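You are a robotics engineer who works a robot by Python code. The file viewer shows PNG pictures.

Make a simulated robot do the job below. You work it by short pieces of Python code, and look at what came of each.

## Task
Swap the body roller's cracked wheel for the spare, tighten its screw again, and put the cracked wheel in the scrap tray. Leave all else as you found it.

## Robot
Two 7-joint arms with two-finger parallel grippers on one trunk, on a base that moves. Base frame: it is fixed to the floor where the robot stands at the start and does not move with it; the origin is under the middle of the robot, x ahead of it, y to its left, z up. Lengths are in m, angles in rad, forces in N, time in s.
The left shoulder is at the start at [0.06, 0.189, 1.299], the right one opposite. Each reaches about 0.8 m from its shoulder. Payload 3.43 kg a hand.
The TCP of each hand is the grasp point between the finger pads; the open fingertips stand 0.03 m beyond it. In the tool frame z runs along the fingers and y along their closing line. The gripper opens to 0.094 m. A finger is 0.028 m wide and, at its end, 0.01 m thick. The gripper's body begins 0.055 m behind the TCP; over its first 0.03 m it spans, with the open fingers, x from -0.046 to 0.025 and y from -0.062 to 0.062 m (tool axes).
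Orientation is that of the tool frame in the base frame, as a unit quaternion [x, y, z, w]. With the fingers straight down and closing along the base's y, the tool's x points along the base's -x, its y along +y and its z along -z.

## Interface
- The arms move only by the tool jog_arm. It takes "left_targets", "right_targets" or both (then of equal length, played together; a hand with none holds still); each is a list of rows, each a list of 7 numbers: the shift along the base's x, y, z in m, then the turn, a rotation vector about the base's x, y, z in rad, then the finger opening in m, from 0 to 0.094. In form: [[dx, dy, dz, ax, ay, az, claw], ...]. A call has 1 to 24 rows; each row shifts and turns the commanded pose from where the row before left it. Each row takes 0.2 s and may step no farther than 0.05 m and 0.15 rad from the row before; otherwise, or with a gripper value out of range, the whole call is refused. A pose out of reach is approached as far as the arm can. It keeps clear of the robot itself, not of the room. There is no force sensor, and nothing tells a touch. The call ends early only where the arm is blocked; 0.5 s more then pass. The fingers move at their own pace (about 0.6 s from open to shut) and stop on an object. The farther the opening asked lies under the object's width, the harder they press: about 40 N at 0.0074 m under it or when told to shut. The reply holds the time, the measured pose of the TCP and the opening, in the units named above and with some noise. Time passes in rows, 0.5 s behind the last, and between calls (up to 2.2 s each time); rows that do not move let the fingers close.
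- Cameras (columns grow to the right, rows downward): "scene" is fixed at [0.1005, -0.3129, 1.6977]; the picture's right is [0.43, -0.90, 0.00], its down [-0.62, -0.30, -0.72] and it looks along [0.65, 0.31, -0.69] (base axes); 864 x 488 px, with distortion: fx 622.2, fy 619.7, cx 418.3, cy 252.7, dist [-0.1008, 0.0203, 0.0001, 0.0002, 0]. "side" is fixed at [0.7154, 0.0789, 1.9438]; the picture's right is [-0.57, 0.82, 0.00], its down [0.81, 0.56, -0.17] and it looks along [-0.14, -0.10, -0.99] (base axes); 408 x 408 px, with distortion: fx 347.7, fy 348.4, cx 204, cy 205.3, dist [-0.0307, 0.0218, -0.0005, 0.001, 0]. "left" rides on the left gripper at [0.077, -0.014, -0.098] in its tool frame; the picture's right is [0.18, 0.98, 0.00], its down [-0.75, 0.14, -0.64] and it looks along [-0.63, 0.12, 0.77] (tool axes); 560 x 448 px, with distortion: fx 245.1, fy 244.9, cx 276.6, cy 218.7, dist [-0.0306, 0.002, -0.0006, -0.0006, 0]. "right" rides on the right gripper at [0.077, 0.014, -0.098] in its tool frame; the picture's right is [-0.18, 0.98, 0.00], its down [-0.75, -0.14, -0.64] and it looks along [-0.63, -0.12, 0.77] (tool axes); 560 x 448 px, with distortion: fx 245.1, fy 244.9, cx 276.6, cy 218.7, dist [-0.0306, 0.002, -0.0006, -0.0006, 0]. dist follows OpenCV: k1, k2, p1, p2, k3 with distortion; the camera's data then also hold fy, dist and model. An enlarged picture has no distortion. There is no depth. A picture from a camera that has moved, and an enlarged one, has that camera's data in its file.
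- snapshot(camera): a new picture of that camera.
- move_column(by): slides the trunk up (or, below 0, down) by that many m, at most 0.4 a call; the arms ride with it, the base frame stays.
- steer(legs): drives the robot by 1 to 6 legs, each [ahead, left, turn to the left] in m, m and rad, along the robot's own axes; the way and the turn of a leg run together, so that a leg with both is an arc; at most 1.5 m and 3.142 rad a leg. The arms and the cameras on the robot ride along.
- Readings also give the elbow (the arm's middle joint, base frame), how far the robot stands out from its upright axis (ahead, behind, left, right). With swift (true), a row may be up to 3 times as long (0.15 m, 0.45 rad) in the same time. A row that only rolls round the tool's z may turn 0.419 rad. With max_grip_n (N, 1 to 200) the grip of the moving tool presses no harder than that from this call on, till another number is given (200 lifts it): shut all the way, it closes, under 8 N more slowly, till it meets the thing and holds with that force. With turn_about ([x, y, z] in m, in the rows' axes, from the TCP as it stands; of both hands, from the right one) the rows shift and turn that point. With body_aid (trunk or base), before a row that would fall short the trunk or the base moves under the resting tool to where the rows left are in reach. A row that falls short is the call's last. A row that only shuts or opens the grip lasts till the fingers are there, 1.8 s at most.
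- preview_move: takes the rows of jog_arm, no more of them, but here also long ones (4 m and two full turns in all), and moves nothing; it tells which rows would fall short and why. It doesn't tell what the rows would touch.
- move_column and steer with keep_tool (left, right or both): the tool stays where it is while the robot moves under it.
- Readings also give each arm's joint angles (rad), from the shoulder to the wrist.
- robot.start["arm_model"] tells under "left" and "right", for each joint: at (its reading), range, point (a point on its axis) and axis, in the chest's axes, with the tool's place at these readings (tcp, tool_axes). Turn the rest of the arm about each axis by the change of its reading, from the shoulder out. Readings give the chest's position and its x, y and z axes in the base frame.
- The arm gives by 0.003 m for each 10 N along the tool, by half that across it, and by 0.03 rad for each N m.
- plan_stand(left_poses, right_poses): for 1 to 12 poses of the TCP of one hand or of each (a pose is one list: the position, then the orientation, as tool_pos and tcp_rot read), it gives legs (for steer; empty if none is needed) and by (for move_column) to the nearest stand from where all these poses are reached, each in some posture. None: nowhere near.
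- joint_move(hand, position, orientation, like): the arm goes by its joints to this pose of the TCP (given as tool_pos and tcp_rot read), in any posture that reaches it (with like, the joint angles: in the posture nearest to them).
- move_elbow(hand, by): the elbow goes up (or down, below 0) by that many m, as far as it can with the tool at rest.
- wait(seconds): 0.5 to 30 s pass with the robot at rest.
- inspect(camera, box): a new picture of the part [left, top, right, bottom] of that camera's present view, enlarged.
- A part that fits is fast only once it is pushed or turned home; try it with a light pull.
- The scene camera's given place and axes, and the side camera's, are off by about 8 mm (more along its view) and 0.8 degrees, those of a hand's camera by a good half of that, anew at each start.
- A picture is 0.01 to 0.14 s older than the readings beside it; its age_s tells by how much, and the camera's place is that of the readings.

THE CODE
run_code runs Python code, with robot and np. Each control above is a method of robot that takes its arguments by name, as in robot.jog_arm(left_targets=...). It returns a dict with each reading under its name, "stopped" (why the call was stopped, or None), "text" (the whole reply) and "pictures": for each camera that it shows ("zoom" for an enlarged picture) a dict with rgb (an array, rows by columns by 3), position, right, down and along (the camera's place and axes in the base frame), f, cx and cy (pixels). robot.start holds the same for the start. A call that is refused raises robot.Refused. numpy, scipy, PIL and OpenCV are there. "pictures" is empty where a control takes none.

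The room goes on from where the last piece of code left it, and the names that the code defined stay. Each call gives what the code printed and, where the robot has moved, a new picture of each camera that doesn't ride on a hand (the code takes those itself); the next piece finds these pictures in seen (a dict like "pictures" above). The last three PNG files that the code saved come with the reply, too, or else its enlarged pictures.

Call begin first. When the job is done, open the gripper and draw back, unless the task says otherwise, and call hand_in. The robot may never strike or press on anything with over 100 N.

Request:
begin()

```text
The code runs in /workdir/runs/start0.
time_s: 0.0
left_tool_pos: [0.3777, 0.1682, 1.2526]
left_tcp_rot: [0.0, 1.0, 0.0, 0.0]
left_gripper_width: 0.0943
left_joint angles: [-0.066, 0.133, 0.075, 2.056, 0.0, 0.88, 0.066]
left_elbow: [0.1481, 0.1827, 1.6059]
right_tool_pos: [0.3265, -0.1293, 1.2868]
right_tcp_rot: [0.0, 1.0, 0.0, 0.0]
right_gripper_width: 0.0938
right_joint angles: [-0.223, 0.054, -0.138, 2.265, 0.0, 0.96, 0.223]
right_elbow: [0.0905, -0.1822, 1.62]
trunk travel left (down, up): [-0.871, 0.119]
robot x, y, heading: [0.0012, 0.0002, 0.001]
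stands out: [0.424, 0.23, 0.259, 0.267]
chest position: [0.0013, 0.001, 1.2979]
chest axes: [[1.0, 0.0, -0.0008], [0.0, 1.0, -0.0001], [0.0008, 0.0001, 1.0]]
at 0 s; pictures: scene, side
```

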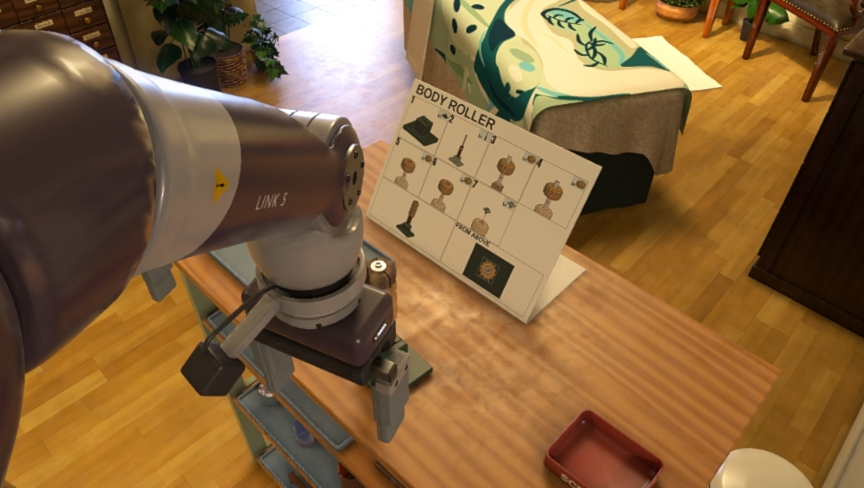

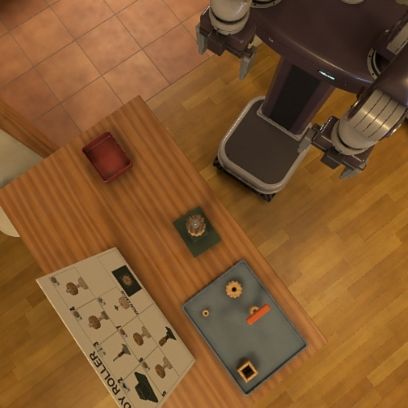

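```python
print(robot.start.keys())
print(robot.start['arm_model'])
from PIL import Image
def sv(p,name):
    Image.fromarray(p['rgb']).save(name)
r=robot.inspect(camera='scene',box=[360,70,610,330]); sv(r['pictures']['zoom'],'a.png')
r=robot.inspect(camera='side',box=[170,250,320,400]); sv(r['pictures']['zoom'],'b.png')
r=robot.inspect(camera='side',box=[160,190,235,265]); sv(r['pictures']['zoom'],'c.png')
print(r['text'])
```

```text
dict_keys(['stopped', 'text', 'time_s', 'left_tool_pos', 'left_tcp_rot', 'left_gripper_width', 'left_joint angles', 'left_elbow', 'right_tool_pos', 'right_tcp_rot', 'right_gripper_width', 'right_joint angles', 'right_elbow', 'trunk travel left (down, up)', 'robot x, y, heading', 'stands out', 'chest position', 'chest axes', 'pictures', 'arm_model'])
{'left': {'at': [-0.06632, 0.13212, 0.07435, 2.0553, -0.00017, 0.87982, 0.06632], 'range': [[-2.25147, 2.25147], [-0.31416, 2.70526], [-0.45379, 1.65806], [0.03491, 2.56563], [-2.86234, 2.86234], [-2.00713, 0.95993], [-3.00197, 3.00197]], 'point': [[0.059, 0.1887, -0.0995], [0.0589, 0.1887, 0.0005], [0.0796, 0.1873, 0.1579], [0.1458, 0.1829, 0.3062], [0.2345, 0.177, 0.2778], [0.376, 0.1677, 0.1608], [0.3761, 0.1677, 0.0908]], 'axis': [[-0.0008, -0.0001, 1.0], [0.0662, 0.9978, 0.0001], [0.0662, 0.9978, 0.0001], [0.0662, 0.9978, 0.0001], [-0.7695, 0.051, 0.6366], [0.0663, 0.9978, 0.0002], [-0.0009, -0.0002, 1.0]], 'slides': [False, False, False, False, False, False, False], 'tcp': [0.3762, 0.1677, -0.0442], 'tool_axes': [[-1.0, 0.0001, -0.0009], [0.0001, 1.0, 0.0002], [0.0009, 0.0002, -1.0]]}, 'right': {'at': [-0.22323, 0.05376, -0.1384, 2.26596, 0.0, 0.95993, 0.22323], 'range': [[-2.25147, 2.25147], [-0.31416, 2.70526], [-0.45379, 1.65806], [0.03491, 2.56563], [-2.86234, 2.86234], [-2.00713, 0.95993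], [-3.00197, 3.00197]], 'point': [[0.059, -0.1889, -0.0996], [0.0589, -0.1889, 0.0004], [0.0671, -0.1871, 0.159], [0.0876, -0.1824, 0.3201], [0.1761, -0.1623, 0.299], [0.3232, -0.1289, 0.1937], [0.3233, -0.1289, 0.1237]], 'axis': [[0.0008, 0.0001, -1.0], [-0.2214, 0.9752, -0.0001], [-0.2214, 0.9752, -0.0001], [-0.2214, 0.9752, -0.0001], [0.7995, 0.1814, -0.5726], [-0.2214, 0.9752, -0.0002], [0.0012, 0.0001, -1.0]], 'slides': [False, False, False, False, False, False, False], 'tcp': [0.3234, -0.1289, -0.0113], 'tool_axes': [[-1.0, 0.0, -0.0012], [0.0, 1.0, 0.0001], [0.0012, 0.0001, -1.0]]}}
5.43 times; it has an f, cx and cy of its own
at 0 s; pictures: a.png, b.png, c.png
```

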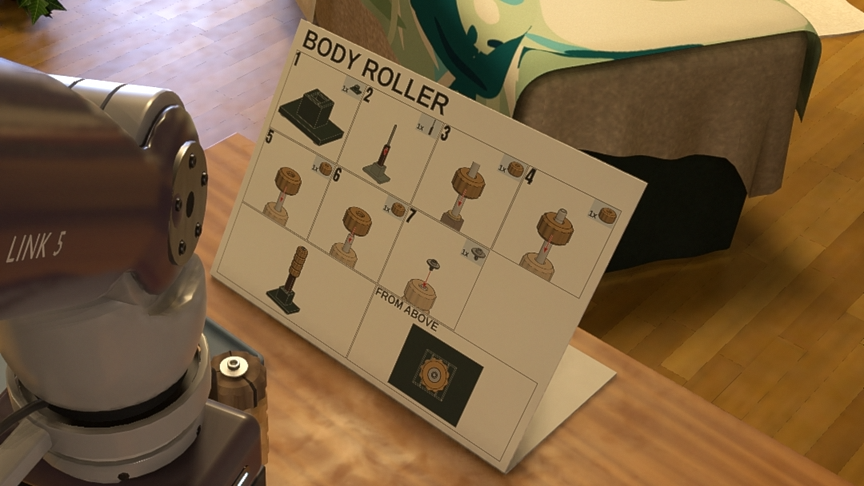

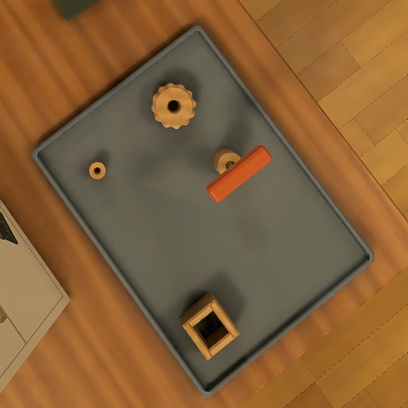

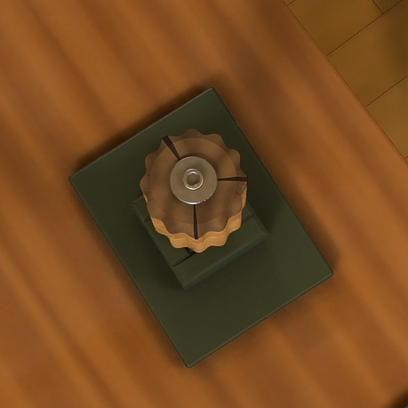

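```python
r=robot.inspect(camera='scene',box=[385,95,530,240]); sv(r['pictures']['zoom'],'a.png')
r=robot.inspect(camera='scene',box=[440,140,600,320]); sv(r['pictures']['zoom'],'b.png')
r=robot.inspect(camera='side',box=[30,235,200,405]); sv(r['pictures']['zoom'],'c.png')
for k,v in robot.start['pictures'].items(): print(k,{a:b for a,b in v.items() if a!='rgb'})
```

```text
scene {'position': array([ 0.1005, -0.3129,  1.6977]), 'right': array([ 0.4305, -0.9026,  0.    ]), 'down': array([-0.622 , -0.2967, -0.7246]), 'along': array([ 0.654 ,  0.3119, -0.6892]), 'f': 622.2, 'cx': 418.3, 'cy': 252.7, 'fy': 619.7, 'dist': array([-1.008e-01,  2.030e-02,  1.000e-04,  2.000e-04,  0.000e+00]), 'model': 'radial', 'age_s': 0.018}
right {'position': array([ 0.2491, -0.1153,  1.3836]), 'right': array([0.1838, 0.983 , 0.0014]), 'down': array([ 0.7541, -0.1418,  0.6412]), 'along': array([ 0.6304, -0.1168, -0.7674]), 'f': 245.1, 'cx': 276.6, 'cy': 218.7, 'fy': 244.9, 'dist': array([-0.0306,  0.002 , -0.0006, -0.0006,  0.    ]), 'model': 'radial', 'age_s': 0.05}
left {'position': array([0.3017, 0.1541, 1.3514]), 'right': array([-1.828e-01,  9.831e-01, -9.000e-04]), 'down': array([0.755 , 0.141 , 0.6404]), 'along': array([ 0.6297,  0.1164, -0.7681]), 'f': 245.1, 'cx': 276.6, 'cy': 218.7, 'fy': 244.9, 'dist': array([-0.0306,  0.002 , -0.0006, -0.0006,  0.    ]), 'model': 'radial', 'age_s': 0.04}
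side {'position': array([0.7154, 0.0789, 1.9438]), 'right': array([-0.5693,  0.8221,  0.    ]), 'down': array([ 0.8104,  0.5612, -0.1679]), 'along': array([-0.1381, -0.0956, -0.9858]), 'f': 347.7, 'cx': 204.0, 'cy': 205.3, 'fy': 348.4, 'dist': array([-0.0307,  0.0218, -0.0005,  0.001 ,  0.    ]), 'model': 'radial', 'age_s': 0.019}
at 0 s; pictures: a.png, b.png, c.png
```

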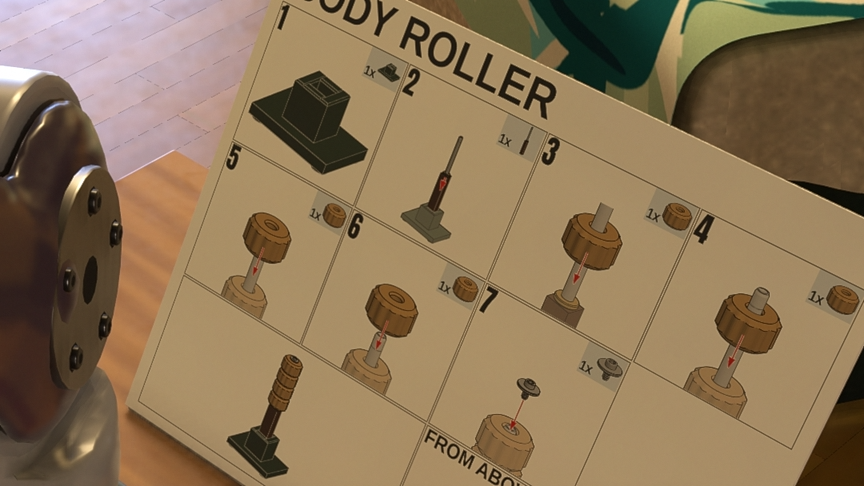

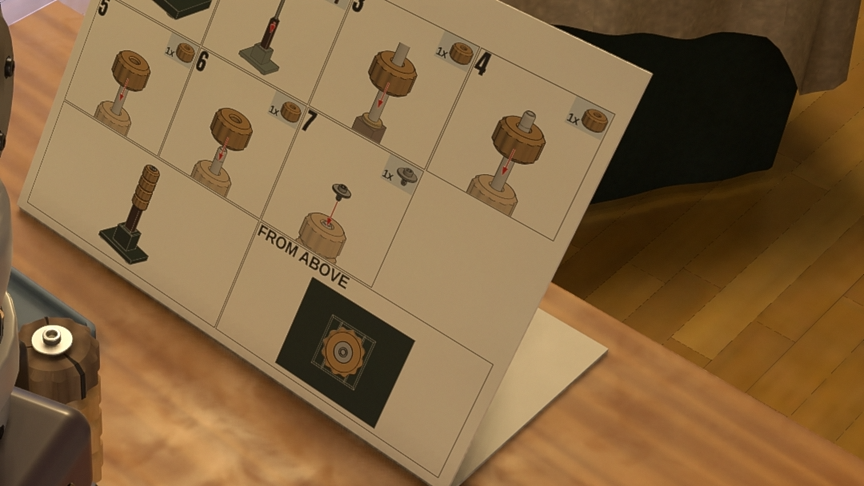

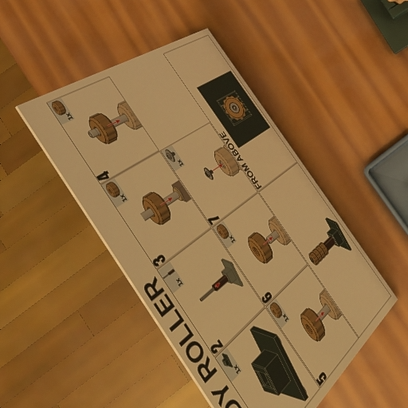

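```python
import cv2
from scipy.spatial.transform import Rotation as Rot
np.set_printoptions(precision=4,suppress=True)
def KK(p):
    return np.array([[p['f'],0,p['cx']],[0,p.get('fy',p['f']),p['cy']],[0,0,1.]])
def DD(p):
    return np.array(p['dist'],float) if 'dist' in p and p['dist'] is not None else np.zeros(5)
def RR(p):
    M=np.array([p['right'],p['down'],p['along']],float).T
    u,s,vt=np.linalg.svd(M); return u@vt
def ray(p,uv):
    x=cv2.undistortPoints(np.array([[uv]],float),KK(p),DD(p))[0,0]
    d=RR(p)@np.array([x[0],x[1],1.]); return np.array(p['position'],float),d/np.linalg.norm(d)
def proj(p,X):
    X=np.atleast_2d(np.array(X,float)); Xc=(X-p['position'])@RR(p)
    return cv2.projectPoints(Xc,np.zeros(3),np.zeros(3),KK(p),DD(p))[0][:,0].squeeze()
def tri(*obs):
    A=np.zeros((3,3));b=np.zeros(3);rs=[]
    for p,uv in obs:
        o,d=ray(p,uv);M=np.eye(3)-np.outer(d,d);A+=M;b+=M@o;rs.append((o,M))
    X=np.linalg.solve(A,b)
    return X,np.array([np.linalg.norm(M@(X-o)) for o,M in rs])
def onz(p,uv,z):
    o,d=ray(p,uv);return o+d*(z-o[2])/d[2]
S0=robot.start['pictures']
print(tri((S0['scene'],(378,266)),(S0['side'],(195.5,223.2))))
print('table corner',tri((S0['scene'],(780,372)),(S0['side'],(-20,200))))
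print('stand corner',tri((S0['scene'],(432,369)),(S0['side'],(173,223))))
print('card corner',tri((S0['scene'],(527,323)),(S0['side'],(117,247))))
print('card corner2',tri((S0['scene'],(367,216)),(S0['side'],(195,361))))
print('card top',tri((S0['scene'],(602,167)),(S0['side'],(37,279))))
sv(S0['left'],'a.png');sv(S0['right'],'b.png')
```

```text
(array([0.642 , 0.0055, 1.0768]), array([0.0028, 0.0028]))
table corner (array([ 0.9636, -0.6438,  0.802 ]), array([0.0178, 0.0178]))
stand corner (array([ 0.6632, -0.073 ,  0.85  ]), array([0.003, 0.003]))
card corner (array([ 0.8278, -0.1791,  0.8442]), array([0.0017, 0.0017]))
card corner2 (array([0.9647, 0.2192, 0.8459]), array([0.0006, 0.0006]))
card top (array([ 0.9698, -0.2279,  1.1092]), array([0.0011, 0.0011]))
at 0 s; pictures: a.png, b.png
```

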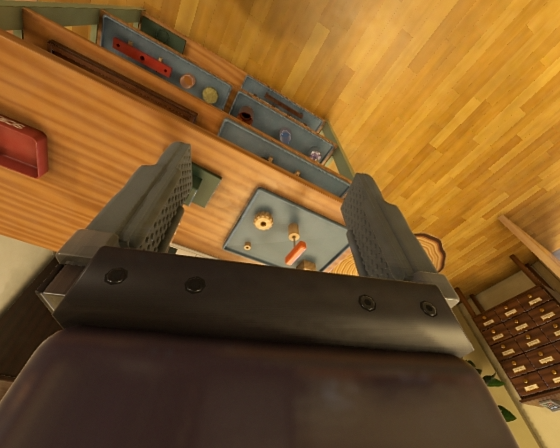

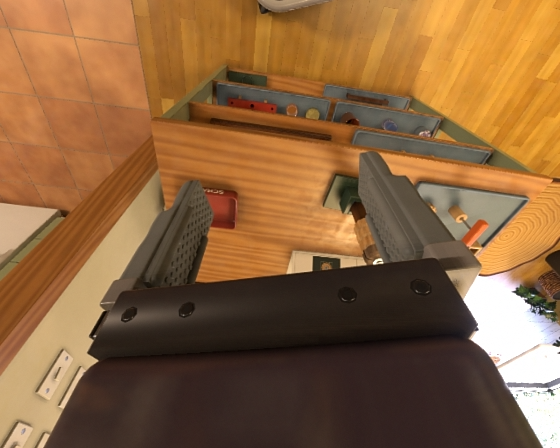

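```python
sd=S0['side']
for n,uv in dict(edge1=(139,96),edge2=(327,343),tray1=(243,260),tray2=(307,345),tray3=(246,395),tray4=(182,306),spare=(234,289),bush=(206,313),keyh=(253,310),box=(247,369),scrap=(107,156),st1=(199,206),st2=(221,241),st3=(195,257),st4=(173,223)).items():
    print(n,onz(sd,uv,0.85))
print(tri((sd,(234,289)),(S0['left'],(263,222))))
print(tri((sd,(258,314.5)),(S0['left'],(296,253)),(S0['right'],(475,234))))
print(tri((sd,(206,313)),(S0['left'],(247,247))))
r=robot.inspect(camera='left',box=[200,170,360,298]); sv(r['pictures']['zoom'],'a.png')
r=robot.inspect(camera='right',box=[310,150,540,290]); sv(r['pictures']['zoom'],'b.png')
r=robot.inspect(camera='side',box=[220,275,288,343]); sv(r['pictures']['zoom'],'c.png')
```

```text
edge1 [ 0.3797 -0.4214  0.85  ]
edge2 [0.6966 0.5157 0.85  ]
tray1 [0.6348 0.1706 0.85  ]
tray2 [0.7356 0.469  0.85  ]
tray3 [0.9566 0.3958 0.85  ]
tray4 [0.8561 0.0946 0.85  ]
spare [0.7238 0.1967 0.85  ]
bush [0.8314 0.1665 0.85  ]
keyh [0.7427 0.2792 0.85  ]
box [0.8946 0.3582 0.85  ]
scrap [ 0.6089 -0.3821  0.85  ]
st1 [ 0.5731 -0.039   0.85  ]
st2 [0.6251 0.0812 0.85  ]
st3 [0.7122 0.0426 0.85  ]
st4 [ 0.6647 -0.0756  0.85  ]
(array([0.7237, 0.1956, 0.8584]), array([0.0002, 0.0002]))
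(array([0.7382, 0.2836, 0.9504]), array([0.0064, 0.0071, 0.0086]))
(array([0.8308, 0.1651, 0.8549]), array([0.001, 0.001]))
at 0 s; pictures: a.png, b.png, c.png
```

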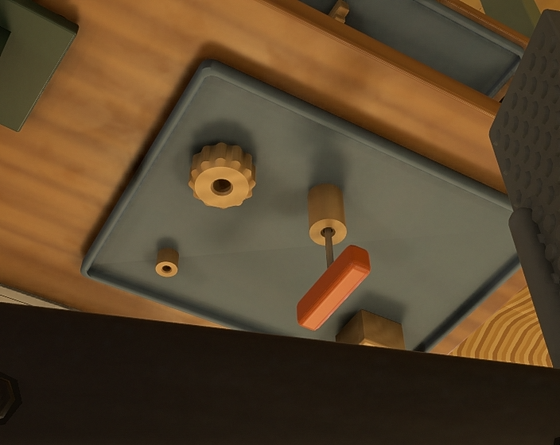

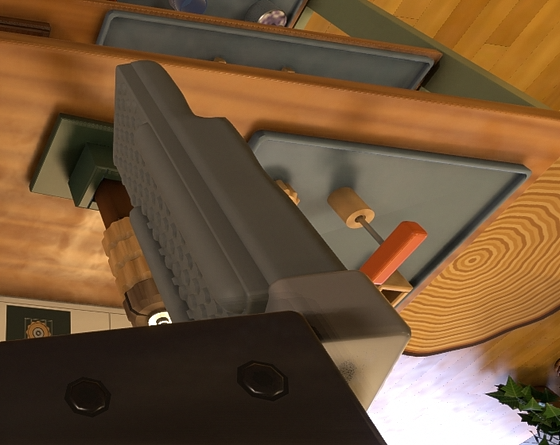

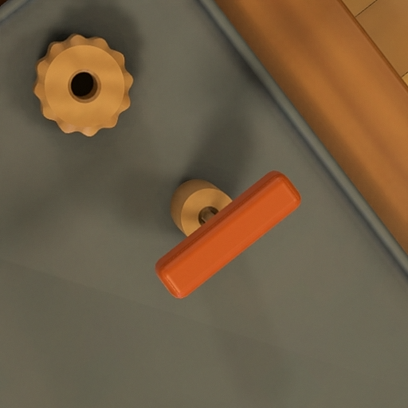

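```python
for z in (0.05,0.15,0.25,0.3):
    print(z,onz(sd,(214,163),z),onz(sd,(270,199),z),onz(sd,(255,97),z))
def qdown(yaw):
    return (Rot.from_euler('z',yaw)*Rot.from_quat([0,1,0,0])).as_quat()
q=list(qdown(-0.33))
L=[[0.642,0.005,1.2]+q,[0.642,0.005,1.28]+q,[0.74,0.28,0.95]+q,[0.724,0.196,0.86]+q,[0.83,0.165,0.87]+q]
Rr=[[0.642,0.005,1.07]+q,[0.642,0.005,1.2]+q,[0.61,-0.38,0.9]+q]
print(robot.plan_stand(left_poses=L,right_poses=Rr)['text'])
r=robot.inspect(camera='side',box=[190,70,330,210]); sv(r['pictures']['zoom'],'a.png')
r=robot.inspect(camera='scene',box=[170,280,450,488]); sv(r['pictures']['zoom'],'b.png')
r=robot.inspect(camera='right',box=[140,0,560,220]); sv(r['pictures']['zoom'],'c.png')
```

```text
0.05 [ 0.2194 -0.196   0.05  ] [0.2128 0.176  0.05  ] [-0.2469 -0.2248  0.05  ]
0.15 [ 0.2456 -0.1814  0.15  ] [0.2393 0.1709 0.15  ] [-0.1961 -0.2087  0.15  ]
0.25 [ 0.2718 -0.1669  0.25  ] [0.2658 0.1657 0.25  ] [-0.1452 -0.1927  0.25  ]
0.3 [ 0.2849 -0.1597  0.3   ] [0.2791 0.1632 0.3   ] [-0.1198 -0.1847  0.3   ]
legs: None
by: None
at 0 s; pictures: scene, side, a.png, b.png, c.png
```

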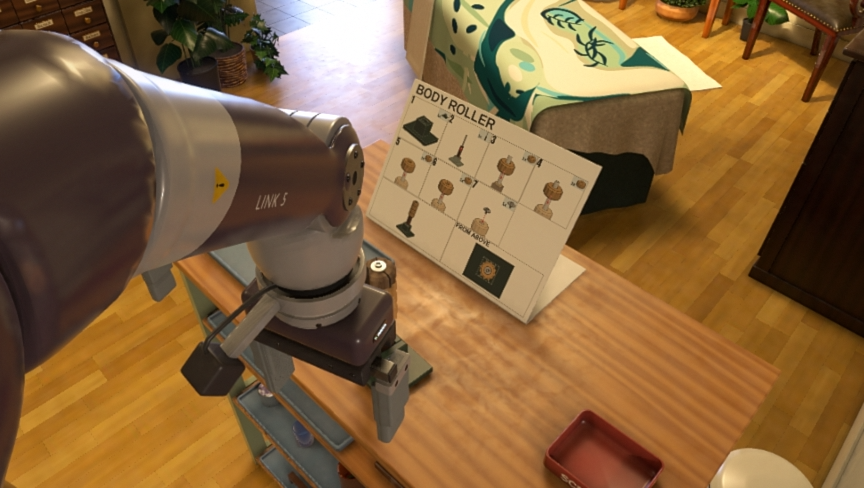

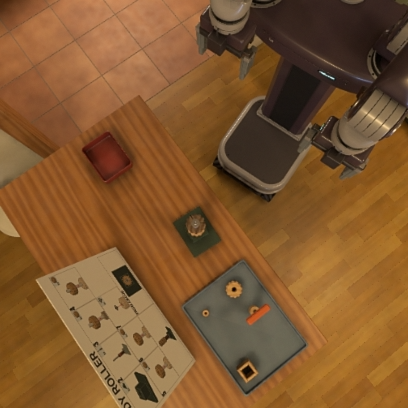

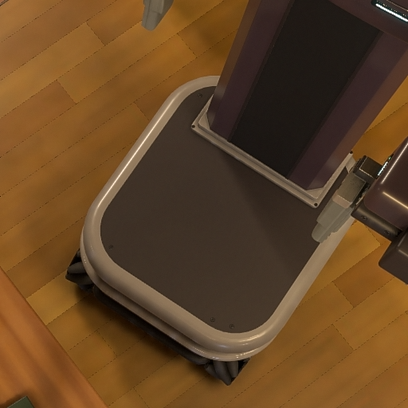

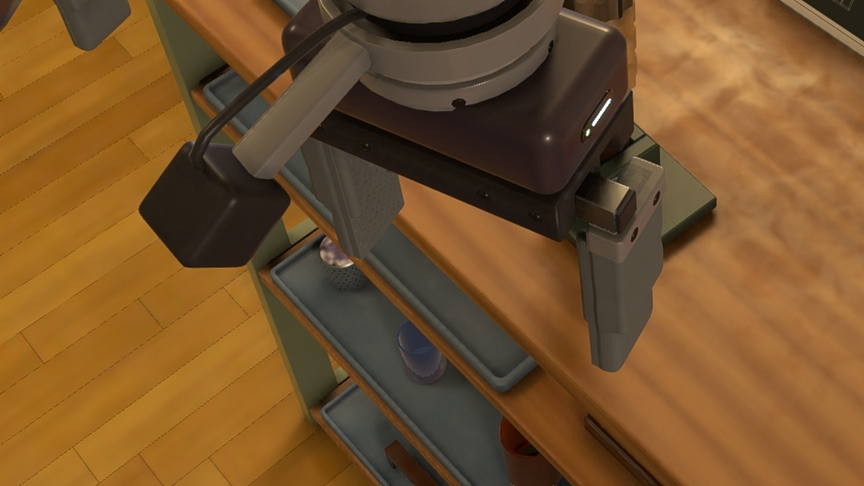

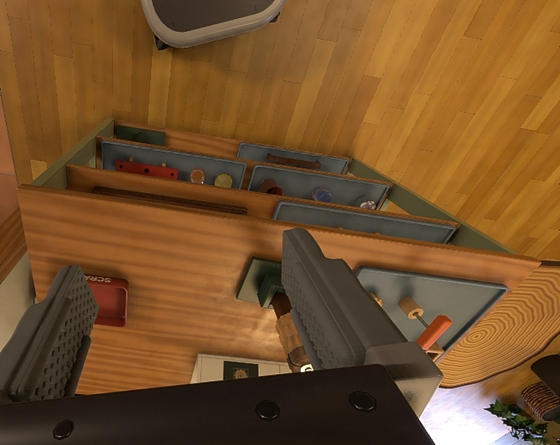

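```python
r=robot.steer(legs=[[0,0,-0.326],[0.19,0.24,0]])
print(r['text'])
```

```text
time_s: 3.6
left_tool_pos: [0.6726, 0.2077, 1.2516]
left_tcp_rot: [0.163, 0.987, 0.001, -0.001]
left_gripper_width: 0.0943
left_joint angles: [-0.066, 0.133, 0.075, 2.054, 0.0, 0.88, 0.066]
left_elbow: [0.4565, 0.2926, 1.6004]
right_tool_pos: [0.5265, -0.0551, 1.2854]
right_tcp_rot: [0.163, 0.987, -0.001, -0.001]
right_gripper_width: 0.0938
right_joint angles: [-0.223, 0.054, -0.138, 2.265, 0.0, 0.96, 0.223]
right_elbow: [0.2849, -0.0328, 1.6184]
trunk travel left (down, up): [-0.871, 0.119]
robot x, y, heading: [0.2582, 0.1744, -0.332]
stands out: [0.425, 0.242, 0.259, 0.266]
chest position: [0.2611, 0.1688, 1.2987]
chest axes: [[0.9472, -0.3208, -0.0014], [0.3207, 0.9472, -0.0008], [0.0016, 0.0003, 1.0]]
at 4 s; pictures: scene, side
```

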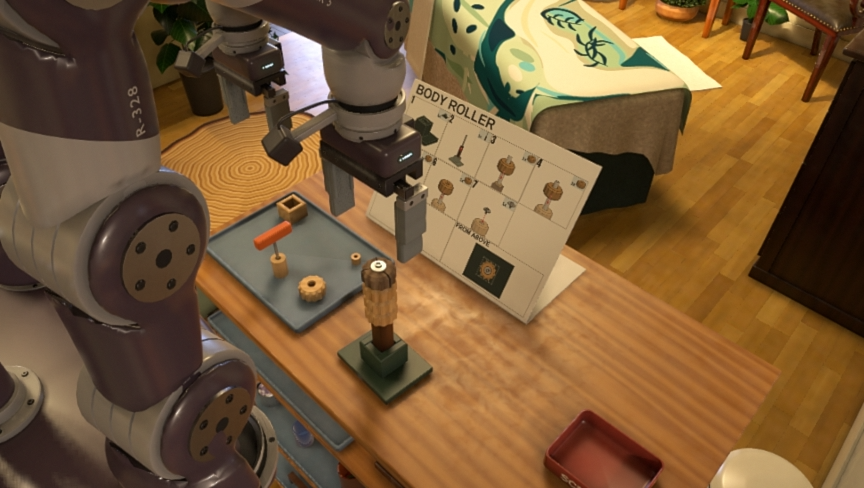

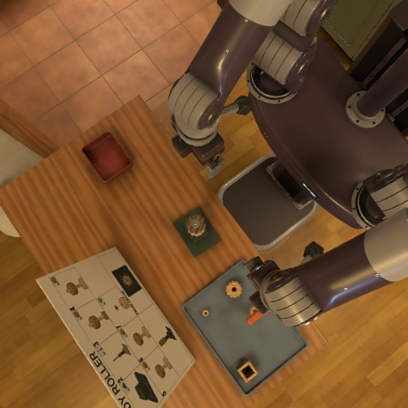

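```python
r=robot.inspect(camera='scene',box=[300,245,460,410]); sv(r['pictures']['zoom'],'a.png'); Z1=r['pictures']['zoom']
r=robot.inspect(camera='scene',box=[230,190,375,310]); sv(r['pictures']['zoom'],'b.png'); Z2=r['pictures']['zoom']
r=robot.inspect(camera='scene',box=[335,250,430,331]); sv(r['pictures']['zoom'],'c.png'); Z3=r['pictures']['zoom']
print({a:b for a,b in Z1.items() if a!='rgb'})
for i in range(4):
    r=robot.snapshot(camera='left'); print(r['text'][:400], r.keys())
```

```text
{'position': array([ 0.1005, -0.3129,  1.6977]), 'right': array([ 0.4305, -0.9026,  0.    ]), 'down': array([-0.622 , -0.2967, -0.7246]), 'along': array([ 0.654 ,  0.3119, -0.6892]), 'f': 1808.5, 'cx': 544.5, 'cy': 22.5, 'age_s': 0.022}
taken dict_keys(['stopped', 'text', 'taken', 'pictures'])
taken dict_keys(['stopped', 'text', 'taken', 'pictures'])
taken dict_keys(['stopped', 'text', 'taken', 'pictures'])
taken dict_keys(['stopped', 'text', 'taken', 'pictures'])
at 4 s; pictures: a.png, b.png, c.png
```

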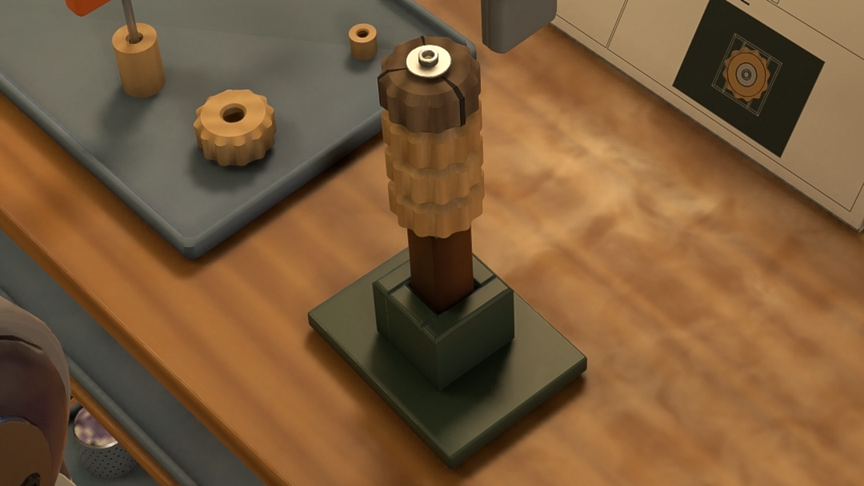

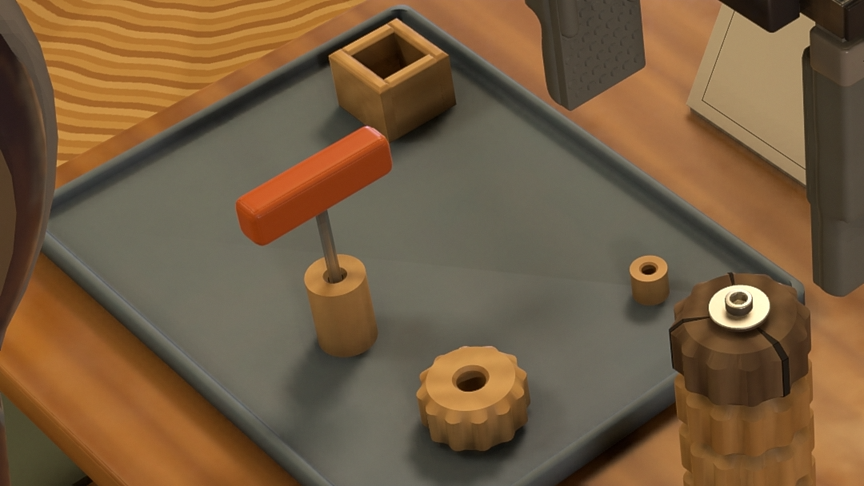

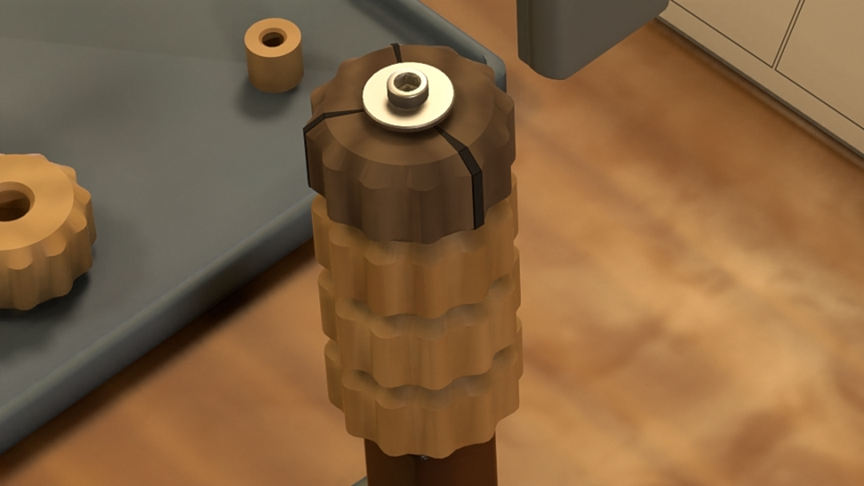

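```python
ST={}
def upd(r):
    for k,v in r.items():
        if k not in('pictures','text'): ST[k]=v
    return r
def pose(h,r=None):
    r=ST if r is None else r
    return np.array(r[h+'_tool_pos'],float),Rot.from_quat(r[h+'_tcp_rot'])
for i in range(6):
    r=upd(robot.wait(seconds=0.5)); print(r['left_tool_pos'],r['left_tcp_rot'],r['right_tool_pos'],r['right_tcp_rot'],r['left_joint angles'])
for i in range(3):
    p=robot.snapshot(camera='left')['pictures']['left']; print(p['position'],p['right'],p['down'],p['along'])
print(r['text'])
```

```text
[0.6715, 0.2071, 1.2539] [0.163, 0.987, 0.001, -0.001] [0.5258, -0.0561, 1.2857] [0.163, 0.987, 0.0, -0.001] [-0.066, 0.133, 0.075, 2.054, 0.0, 0.88, 0.066]
[0.6713, 0.207, 1.254] [0.163, 0.987, 0.001, -0.001] [0.5256, -0.0562, 1.2857] [0.163, 0.987, 0.0, -0.001] [-0.066, 0.133, 0.075, 2.054, 0.0, 0.88, 0.066]
[0.6713, 0.207, 1.254] [0.163, 0.987, 0.001, -0.001] [0.5256, -0.0562, 1.2857] [0.163, 0.987, 0.0, -0.001] [-0.066, 0.133, 0.075, 2.054, 0.0, 0.88, 0.066]
[0.6713, 0.207, 1.2539] [0.163, 0.987, 0.001, -0.001] [0.5257, -0.0562, 1.2857] [0.163, 0.987, 0.0, -0.001] [-0.066, 0.133, 0.075, 2.054, 0.0, 0.88, 0.066]
[0.6713, 0.207, 1.2539] [0.163, 0.987, 0.001, -0.001] [0.5257, -0.0561, 1.2857] [0.163, 0.987, 0.0, -0.001] [-0.066, 0.133, 0.075, 2.054, 0.0, 0.88, 0.066]
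[0.6713, 0.207, 1.254] [0.163, 0.987, 0.001, -0.001] [0.5257, -0.0561, 1.2857] [0.163, 0.987, 0.0, -0.001] [-0.066, 0.133, 0.075, 2.054, 0.0, 0.88, 0.066]
[0.594  0.2187 1.3514] [ 0.1404  0.9901 -0.0001] [ 0.7606 -0.1078  0.6402] [ 0.6338 -0.09   -0.7682]
[0.594  0.2187 1.3514] [ 0.1404  0.9901 -0.0001] [ 0.7606 -0.1078  0.6402] [ 0.6338 -0.09   -0.7682]
[0.594  0.2187 1.3514] [ 0.1404  0.9901 -0.0001] [ 0.7606 -0.1078  0.6402] [ 0.6338 -0.09   -0.7682]
time_s: 6.7
left_tool_pos: [0.6713, 0.207, 1.254]
left_tcp_rot: [0.163, 0.987, 0.001, -0.001]
left_gripper_width: 0.0943
left_joint angles: [-0.066, 0.133, 0.075, 2.054, 0.0, 0.88, 0.066]
left_elbow: [0.4565, 0.2926, 1.6004]
right_tool_pos: [0.5257, -0.0561, 1.2857]
right_tcp_rot: [0.163, 0.987, 0.0, -0.001]
right_gripper_width: 0.0938
right_joint angles: [-0.223, 0.054, -0.138, 2.265, 0.0, 0.96, 0.223]
right_elbow: [0.2849, -0.0328, 1.6184]
trunk travel left (down, up): [-0.871, 0.119]
robot x, y, heading: [0.2581, 0.1744, -0.332]
stands out: [0.424, 0.242, 0.259, 0.267]
chest position: [0.26, 0.1692, 1.2979]
chest axes: [[0.9472, -0.3208, -0.0008], [0.3208, 0.9472, -0.0001], [0.0008, -0.0002, 1.0]]
at 7 s; pictures: scene, side
```

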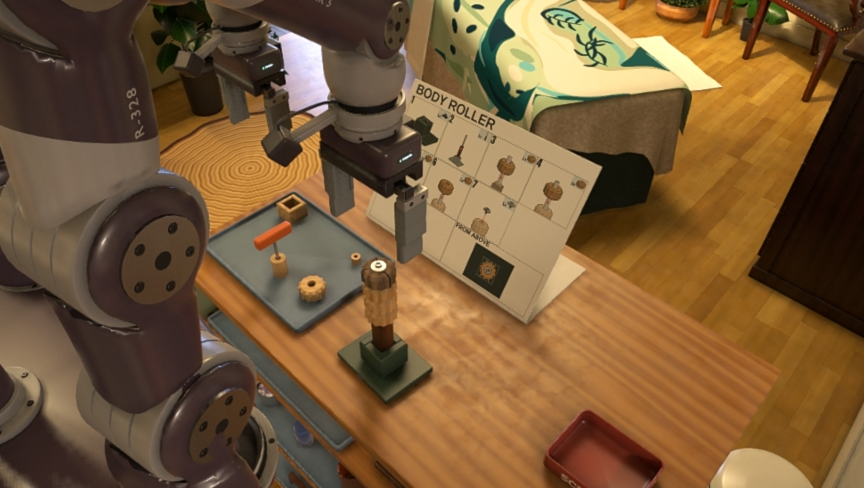

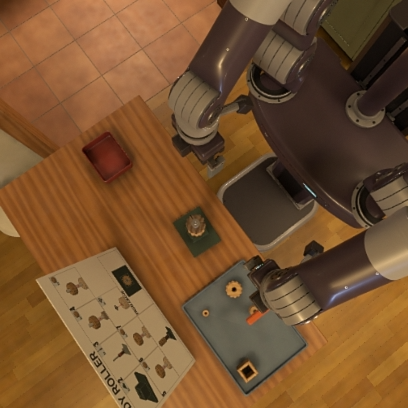

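```python
H0=-0.326
U=np.array([np.cos(H0),np.sin(H0),0]);V=np.array([-np.sin(H0),np.cos(H0),0]);Z=np.array([0,0,1.])
RD=Rot.from_quat([0,1,0,0])
def Rdown(yaw): return Rot.from_euler('z',yaw)*RD
GW={'left':0.094,'right':0.094}
def mkrows(p0,R0,p1,R1,w,step=0.03,astep=0.1,n=None):
    dp=np.array(p1)-p0; rv=(R1*R0.inv()).as_rotvec()
    if n is None: n=int(max(1,np.ceil(np.linalg.norm(dp)/step),np.ceil(np.linalg.norm(rv)/astep)))
    return [[*map(float,dp/n),*map(float,rv/n),float(w)] for i in range(n)]
def jog(h,rows,**kw):
    r=None
    for i in range(0,len(rows),24):
        r=upd(robot.jog_arm(**{h+'_targets':rows[i:i+24]},**kw))
        if r['stopped']:
            print('STOPPED',r['stopped']); break
    GW[h]=rows[-1][6]
    return r
def goto(h,p,R=None,w=None,step=0.03,astep=0.1,quiet=False,**kw):
    p0,R0=pose(h)
    if R is None:R=R0
    if w is None:w=GW[h]
    r=jog(h,mkrows(p0,R0,p,R,w,step,astep),**kw)
    p1,R1=pose(h)
    if not quiet: print(h,'at',p1,'err mm',(p1-p)*1e3,'rot err',(R1*R.inv()).as_rotvec(),'w',ST[h+'_gripper_width'],'q',ST[h+'_joint angles'])
    return r
def prev(h,p,R):
    p0,R0=pose(h)
    r=robot.preview_move(**{h+'_targets':mkrows(p0,R0,p,R,GW[h],n=8)})
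    return r['text']
def snap(c): return robot.snapshot(camera=c)['pictures'][c]
def zoom(c,box): return robot.inspect(camera=c,box=[float(b) for b in box])['pictures']['zoom']
r=goto('left',[0.72,0.24,1.10],Rdown(H0))
print(r['text'])
p=snap('left');sv(p,'a.png')
z=zoom('left',[140,60,420,284]);sv(z,'b.png');print(z['rgb'].shape,z['f'],z['cx'],z['cy'])
```

```text
left at [0.7222 0.2407 1.0977] err mm [ 2.2  0.7 -2.3] rot err [ 0.0023  0.0016 -0.0013] w 0.0943 q [0.073, 0.476, 0.271, 1.946, 0.0, 0.45, -0.073]
time_s: 8.8
left_tool_pos: [0.7222, 0.2407, 1.0977]
left_tcp_rot: [0.163, 0.987, 0.001, -0.001]
left_gripper_width: 0.0943
left_joint angles: [0.073, 0.476, 0.271, 1.946, 0.0, 0.45, -0.073]
left_elbow: [0.5757, 0.277, 1.5327]
right_tool_pos: [0.5271, -0.0567, 1.2856]
right_tcp_rot: [0.163, 0.987, 0.0, -0.001]
right_gripper_width: 0.0938
right_joint angles: [-0.223, 0.054, -0.138, 2.265, 0.0, 0.96, 0.223]
right_elbow: [0.2849, -0.0328, 1.6184]
left joints allow a turn about the tool's z of: [2.793, -2.967]
trunk travel left (down, up): [-0.871, 0.119]
robot x, y, heading: [0.2581, 0.1744, -0.332]
stands out: [0.461, 0.242, 0.277, 0.267]
chest position: [0.2609, 0.1692, 1.2994]
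chest axes: [[0.9472, -0.3208, -0.0014], [0.3208, 0.9472, -0.0003], [0.0015, -0.0002, 1.0]]
(445, 560, 3) 477.4 272.6 316.2
at 9 s; pictures: scene, side, a.png, b.png
```

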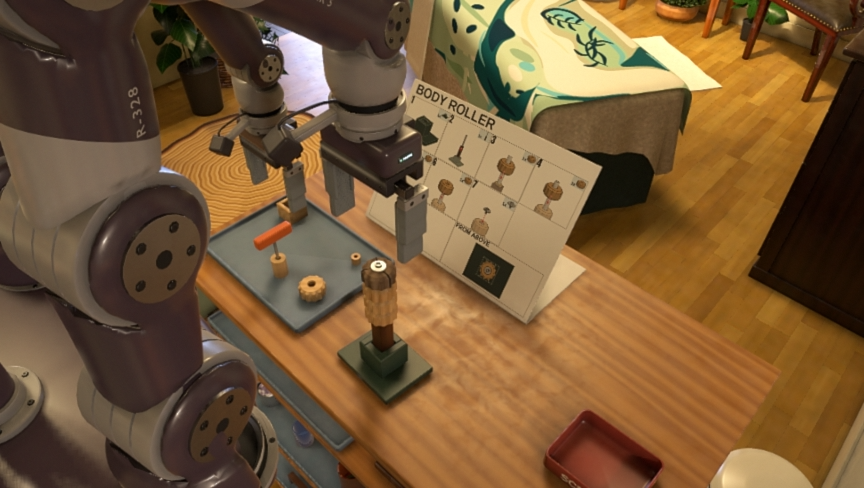

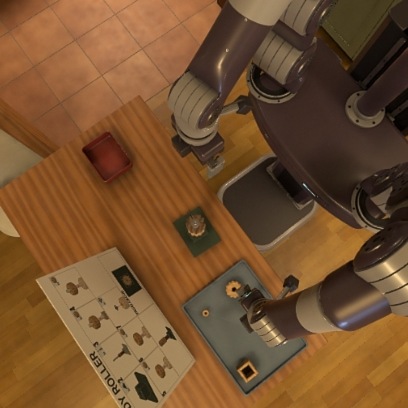

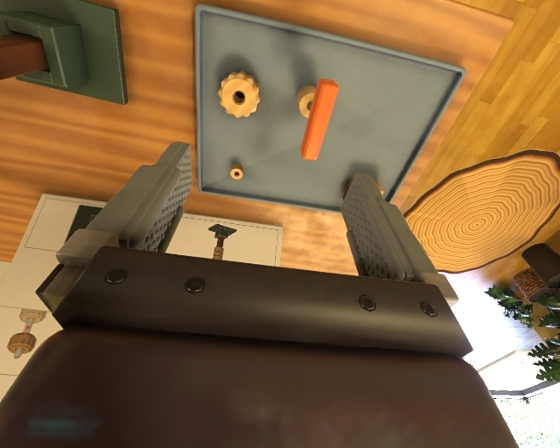

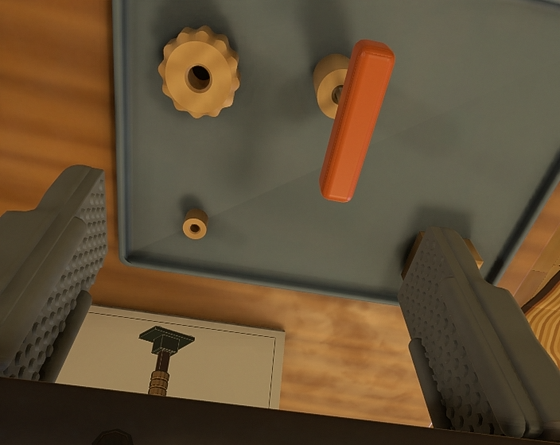

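```python
from scipy import ndimage as ndi
from scipy.optimize import least_squares, minimize
DEL={c:np.zeros(6) for c in('left','right','scene','side')}
SIZE={'left':(560,448),'right':(560,448),'scene':(864,488),'side':(408,408)}
def snap(c):
    p=robot.snapshot(camera=c)['pictures'][c]; p['cam']=c; return p
def zoom(c,box):
    p=robot.inspect(camera=c,box=[int(round(b)) for b in box])['pictures']['zoom']; p['cam']=c; return p
def RR0(p):
    if '_R' not in p:
        M=np.array([p['right'],p['down'],p['along']],float).T
        u,s,vt=np.linalg.svd(M); p['_R']=u@vt
    return p['_R']
def campose(p,D=None):
    d=(DEL if D is None else D)[p['cam']]; R0=RR0(p)
    return np.array(p['position'])+R0@d[:3], R0@Rot.from_rotvec(d[3:]).as_matrix()
def ray(p,uv):
    x=cv2.undistortPoints(np.array([[uv]],float),KK(p),DD(p))[0,0]
    o,R=campose(p); d=R@np.array([x[0],x[1],1.]); return o,d/np.linalg.norm(d)
def proj(p,X,D=None):
    X=np.array(X,float); o,R=campose(p,D); Xc=(X-o)@R
    x=Xc[...,0]/Xc[...,2];y=Xc[...,1]/Xc[...,2]
    k=DD(p)
    if k.any():
        r2=x*x+y*y;g=1+k[0]*r2+k[1]*r2*r2+k[4]*r2**3
        x,y=x*g+2*k[2]*x*y+k[3]*(r2+2*x*x),y*g+k[2]*(r2+2*y*y)+2*k[3]*x*y
    return np.stack([p['f']*x+p['cx'],p.get('fy',p['f'])*y+p['cy']],-1)
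def zat(c,X,mag=6,s=None):
    s=snap(c) if s is None else s
    o,R=campose(s)
    if ((np.array(X)-o)@R)[2]<0.02: return None
    u,v=proj(s,X);W,Hh=SIZE[c];w=W/mag;h=Hh/mag
    if not(3<u<W-3 and 3<v<Hh-3): return None
    l=np.clip(u-w/2,0,W-w);t=np.clip(v-h/2,0,Hh-h)
    return zoom(c,[l,t,l+w,t+h])
def ortho(p,C,half=0.02,n=200,ex=(1,0,0),ey=(0,1,0)):
    g=(np.arange(n)-(n-1)/2)*2*half/n
    X=np.array(C)+g[None,:,None]*np.array(ex)-g[:,None,None]*np.array(ey)
    uv=proj(p,X).astype(np.float32)
    return cv2.remap(p['rgb'],uv[...,0],uv[...,1],cv2.INTER_CUBIC)
def montage(ims,name,cols=5,labels=None):
    h=max(i.shape[0] for i in ims);w=max(i.shape[1] for i in ims);rows=(len(ims)+cols-1)//cols
    M=np.zeros((rows*h,min(cols,len(ims))*w,3),np.uint8)
    for k,i in enumerate(ims):
        i=np.ascontiguousarray(i).copy()
        if labels: cv2.putText(i,str(labels[k]),(3,14),0,0.45,(0,255,255),1)
        M[k//cols*h:k//cols*h+i.shape[0],k%cols*w:k%cols*w+i.shape[1]]=i
    Image.fromarray(M).save(name)
for k in S0:S0[k]['cam']=k
for z_ in(Z1,Z2,Z3):z_['cam']='scene'
p['cam']='left';z['cam']='left'
F={}
F['bush'],e=tri((z,(195,228)),(Z2,(648,267)),(S0['side'],(206,313)));print(F['bush'],e)
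F['spare'],e=tri((z,(199,77)),(Z2,(471,378)),(S0['side'],(234,289)));print(F['spare'],e)
F['keyh'],e=tri((z,(339,96)),(Z2,(336,274)));print(F['keyh'],e)
F['screw'],e=tri((Z3,(408,94)),(S0['side'],(195.6,223.2)));print(F['screw'],e)
ims=[];lb=[]
for c in('left','scene','side'):
    s=snap(c)
    for k in F:
        q=zat(c,F[k],s=s)
        if q is None: ims.append(np.zeros((240,240,3),np.uint8))
        else: ims.append(ortho(q,F[k],0.03,240))
        lb.append(c+' '+k)
montage(ims,'a.png',4,lb)
```

```text
[0.8264 0.1663 0.8656] [0.0055 0.0031 0.0035]
[0.7188 0.1963 0.8776] [0.0062 0.0024 0.0054]
[0.7315 0.2784 0.8997] [0.0026 0.0026]
[0.6421 0.0054 1.0772] [0.0024 0.0024]
at 9 s; pictures: a.png
```

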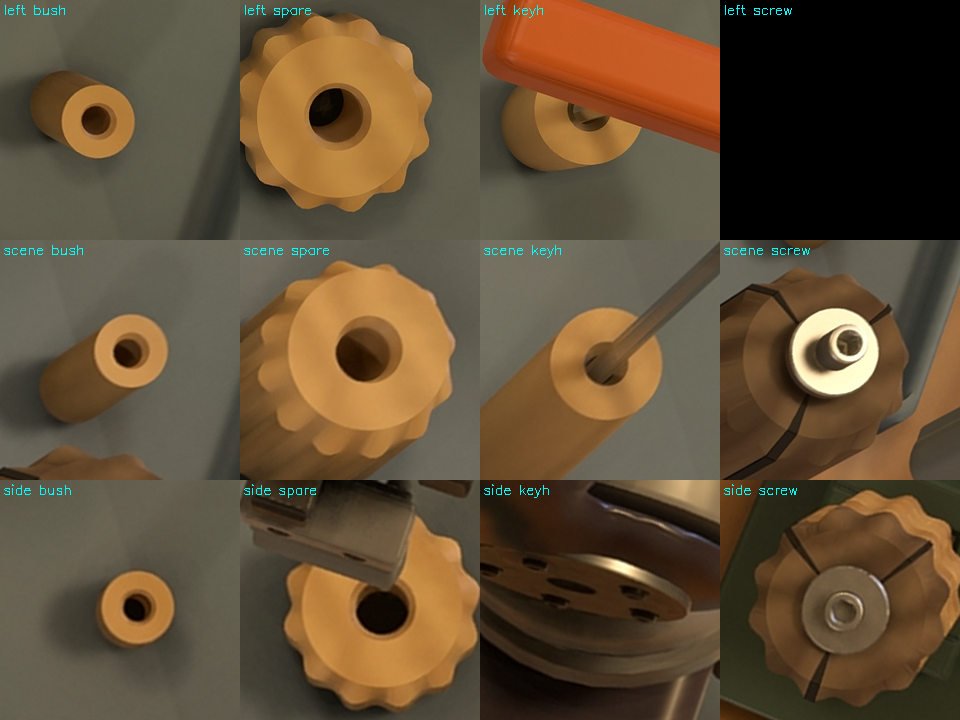

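```python
RAD={'bush':[0.009,0.0046],'spare':[0.0083,0.020],'keyh':[0.014,0.0056],'screw':[0.011]}
def circfit(im,half,radii,search=0.009,sign=None):
    n=im.shape[0];px=2*half/n
    g=cv2.GaussianBlur(im.astype(np.float32),(0,0),1.0)
    gx=cv2.Sobel(g,cv2.CV_32F,1,0,ksize=3)/8;gy=cv2.Sobel(g,cv2.CV_32F,0,1,ksize=3)/8
    th=np.linspace(0,2*np.pi,90,endpoint=False);c,s=np.cos(th),np.sin(th)
    def score(cx,cy,sc=1.,order=1):
        t=0
        for r in radii:
            X=(np.asarray(cx)[...,None]+sc*r/px*c).astype(np.float32);Y=(np.asarray(cy)[...,None]+sc*r/px*s).astype(np.float32)
            sh=X.shape
            X2=X.reshape(-1,90);Y2=Y.reshape(-1,90)
            a=cv2.remap(gx,X2,Y2,cv2.INTER_LINEAR);b=cv2.remap(gy,X2,Y2,cv2.INTER_LINEAR)
            rad=np.linalg.norm(a*c[:,None]+b*s[:,None],axis=-1);tan=np.linalg.norm(-a*s[:,None]+b*c[:,None],axis=-1)
            v=np.sqrt(np.maximum(rad-tan,0)+0.5)
            t=t+v.mean(-1).reshape(sh[:-1])
        return t/len(radii)
    m=(n-1)/2;k=int(search/px)
    best=(-1,)
    gxx,gyy=np.meshgrid(m+np.arange(-k,k+1),m+np.arange(-k,k+1))
    for sc in(0.95,0.975,1,1.025,1.05):
        S=score(gxx,gyy,sc);i=np.unravel_index(S.argmax(),S.shape)
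        if S[i]>best[0]:best=(S[i],gxx[i],gyy[i],sc)
    o=minimize(lambda x:-float(score(np.array([x[0]]),np.array([x[1]]),1+x[2]/50)[0]),[best[1],best[2],(best[3]-1)*50],method='Nelder-Mead',options=dict(xatol=0.02,fatol=1e-4,initial_simplex=np.array([best[1],best[2],(best[3]-1)*50])+np.vstack([np.zeros(3),np.eye(3)*0.6])))
    cx,cy,sc=o.x[0],o.x[1],1+o.x[2]/50
    vis=im.copy()
    for r in radii:
        for a,b in zip(c[::3],s[::3]): cv2.circle(vis,(int(round((cx+sc*r/px*a)*16)),int(round((cy+sc*r/px*b)*16))),8,(0,255,0),-1,cv2.LINE_AA,4)
    return np.array([(cx-m)*px,-(cy-m)*px,0]),sc,-o.fun,vis
def meas(q,C,radii,half=0.03,n=200,search=0.009):
    im=ortho(q,C,half,n);d,sc,s,vis=circfit(im,half,radii,search)
    return dict(X=np.array(C)+d,uv=proj(q,np.array(C)+d),sc=sc,score=s,vis=vis,p=q)
RAW=[]
def collect(c,keys=None):
    s=snap(c)
    for k in (keys or F):
        dist=np.linalg.norm(F[k]-s['position'])
        mag=6 if c in('scene','side') else float(np.clip(dist/0.04,2,6))
        q=zat(c,F[k],mag,s=s)
        if q is not None: RAW.append((k,q))
    return s
def settle(t=0.5): return upd(robot.wait(seconds=t))
collect('scene');collect('side',['bush','screw'])
snaps=[collect('left')]
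for pp,yw,tl in [([0.78,0.21,1.06],H0,0),([0.76,0.22,1.06],H0+0.8,0),([0.76,0.23,1.08],H0+1.7,0),([0.75,0.22,1.12],H0+2.5,0),([0.77,0.2,1.14],H0+1.2,0),([0.76,0.2,1.06],H0-0.1,0),([0.76,0.2,1.06],H0-0.9,0),([0.76,0.22,1.08],H0-1.7,0)]:
    goto('left',pp,Rdown(yw),quiet=True);r=settle();print(ST['left_tool_pos'],ST['left_joint angles'])
    snaps.append(collect('left',['bush','spare','keyh']))
montage([cv2.resize(s['rgb'],None,fx=.6,fy=.6) for s in snaps],'a.png',3)
M=[meas(q,F[k],RAD[k]) for k,q in RAW]
montage([m['vis'] for m in M],'b.png',7,[f"{i} {k} {m['score']:.1f} {m['sc']:.3f}" for i,((k,q),m) in enumerate(zip(RAW,M))])
```

```text
[0.7781, 0.2096, 1.0616] [0.038, 0.712, 0.229, 1.677, 0.0, 0.524, -0.038]
[0.7592, 0.2211, 1.0588] [0.052, 0.651, 0.276, 1.756, 0.009, 0.45, 0.742]
[0.7591, 0.2299, 1.0818] [0.073, 0.597, 0.269, 1.766, 0.0, 0.511, 1.628]
[0.7509, 0.2205, 1.119] [0.044, 0.504, 0.246, 1.799, 0.003, 0.597, 2.452]
[0.7701, 0.1981, 1.1408] [0.005, 0.524, 0.211, 1.705, 0.0, 0.695, 1.197]
[0.7604, 0.1995, 1.0587] [0.003, 0.651, 0.316, 1.681, 0.003, 0.503, -0.105]
[0.7608, 0.2024, 1.0597] [0.007, 0.634, 0.33, 1.688, 0.005, 0.485, -0.913]
[0.7585, 0.2195, 1.0796] [0.047, 0.578, 0.323, 1.724, 0.003, 0.515, -1.749]
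at 32 s; pictures: scene, side, a.png, b.png
```

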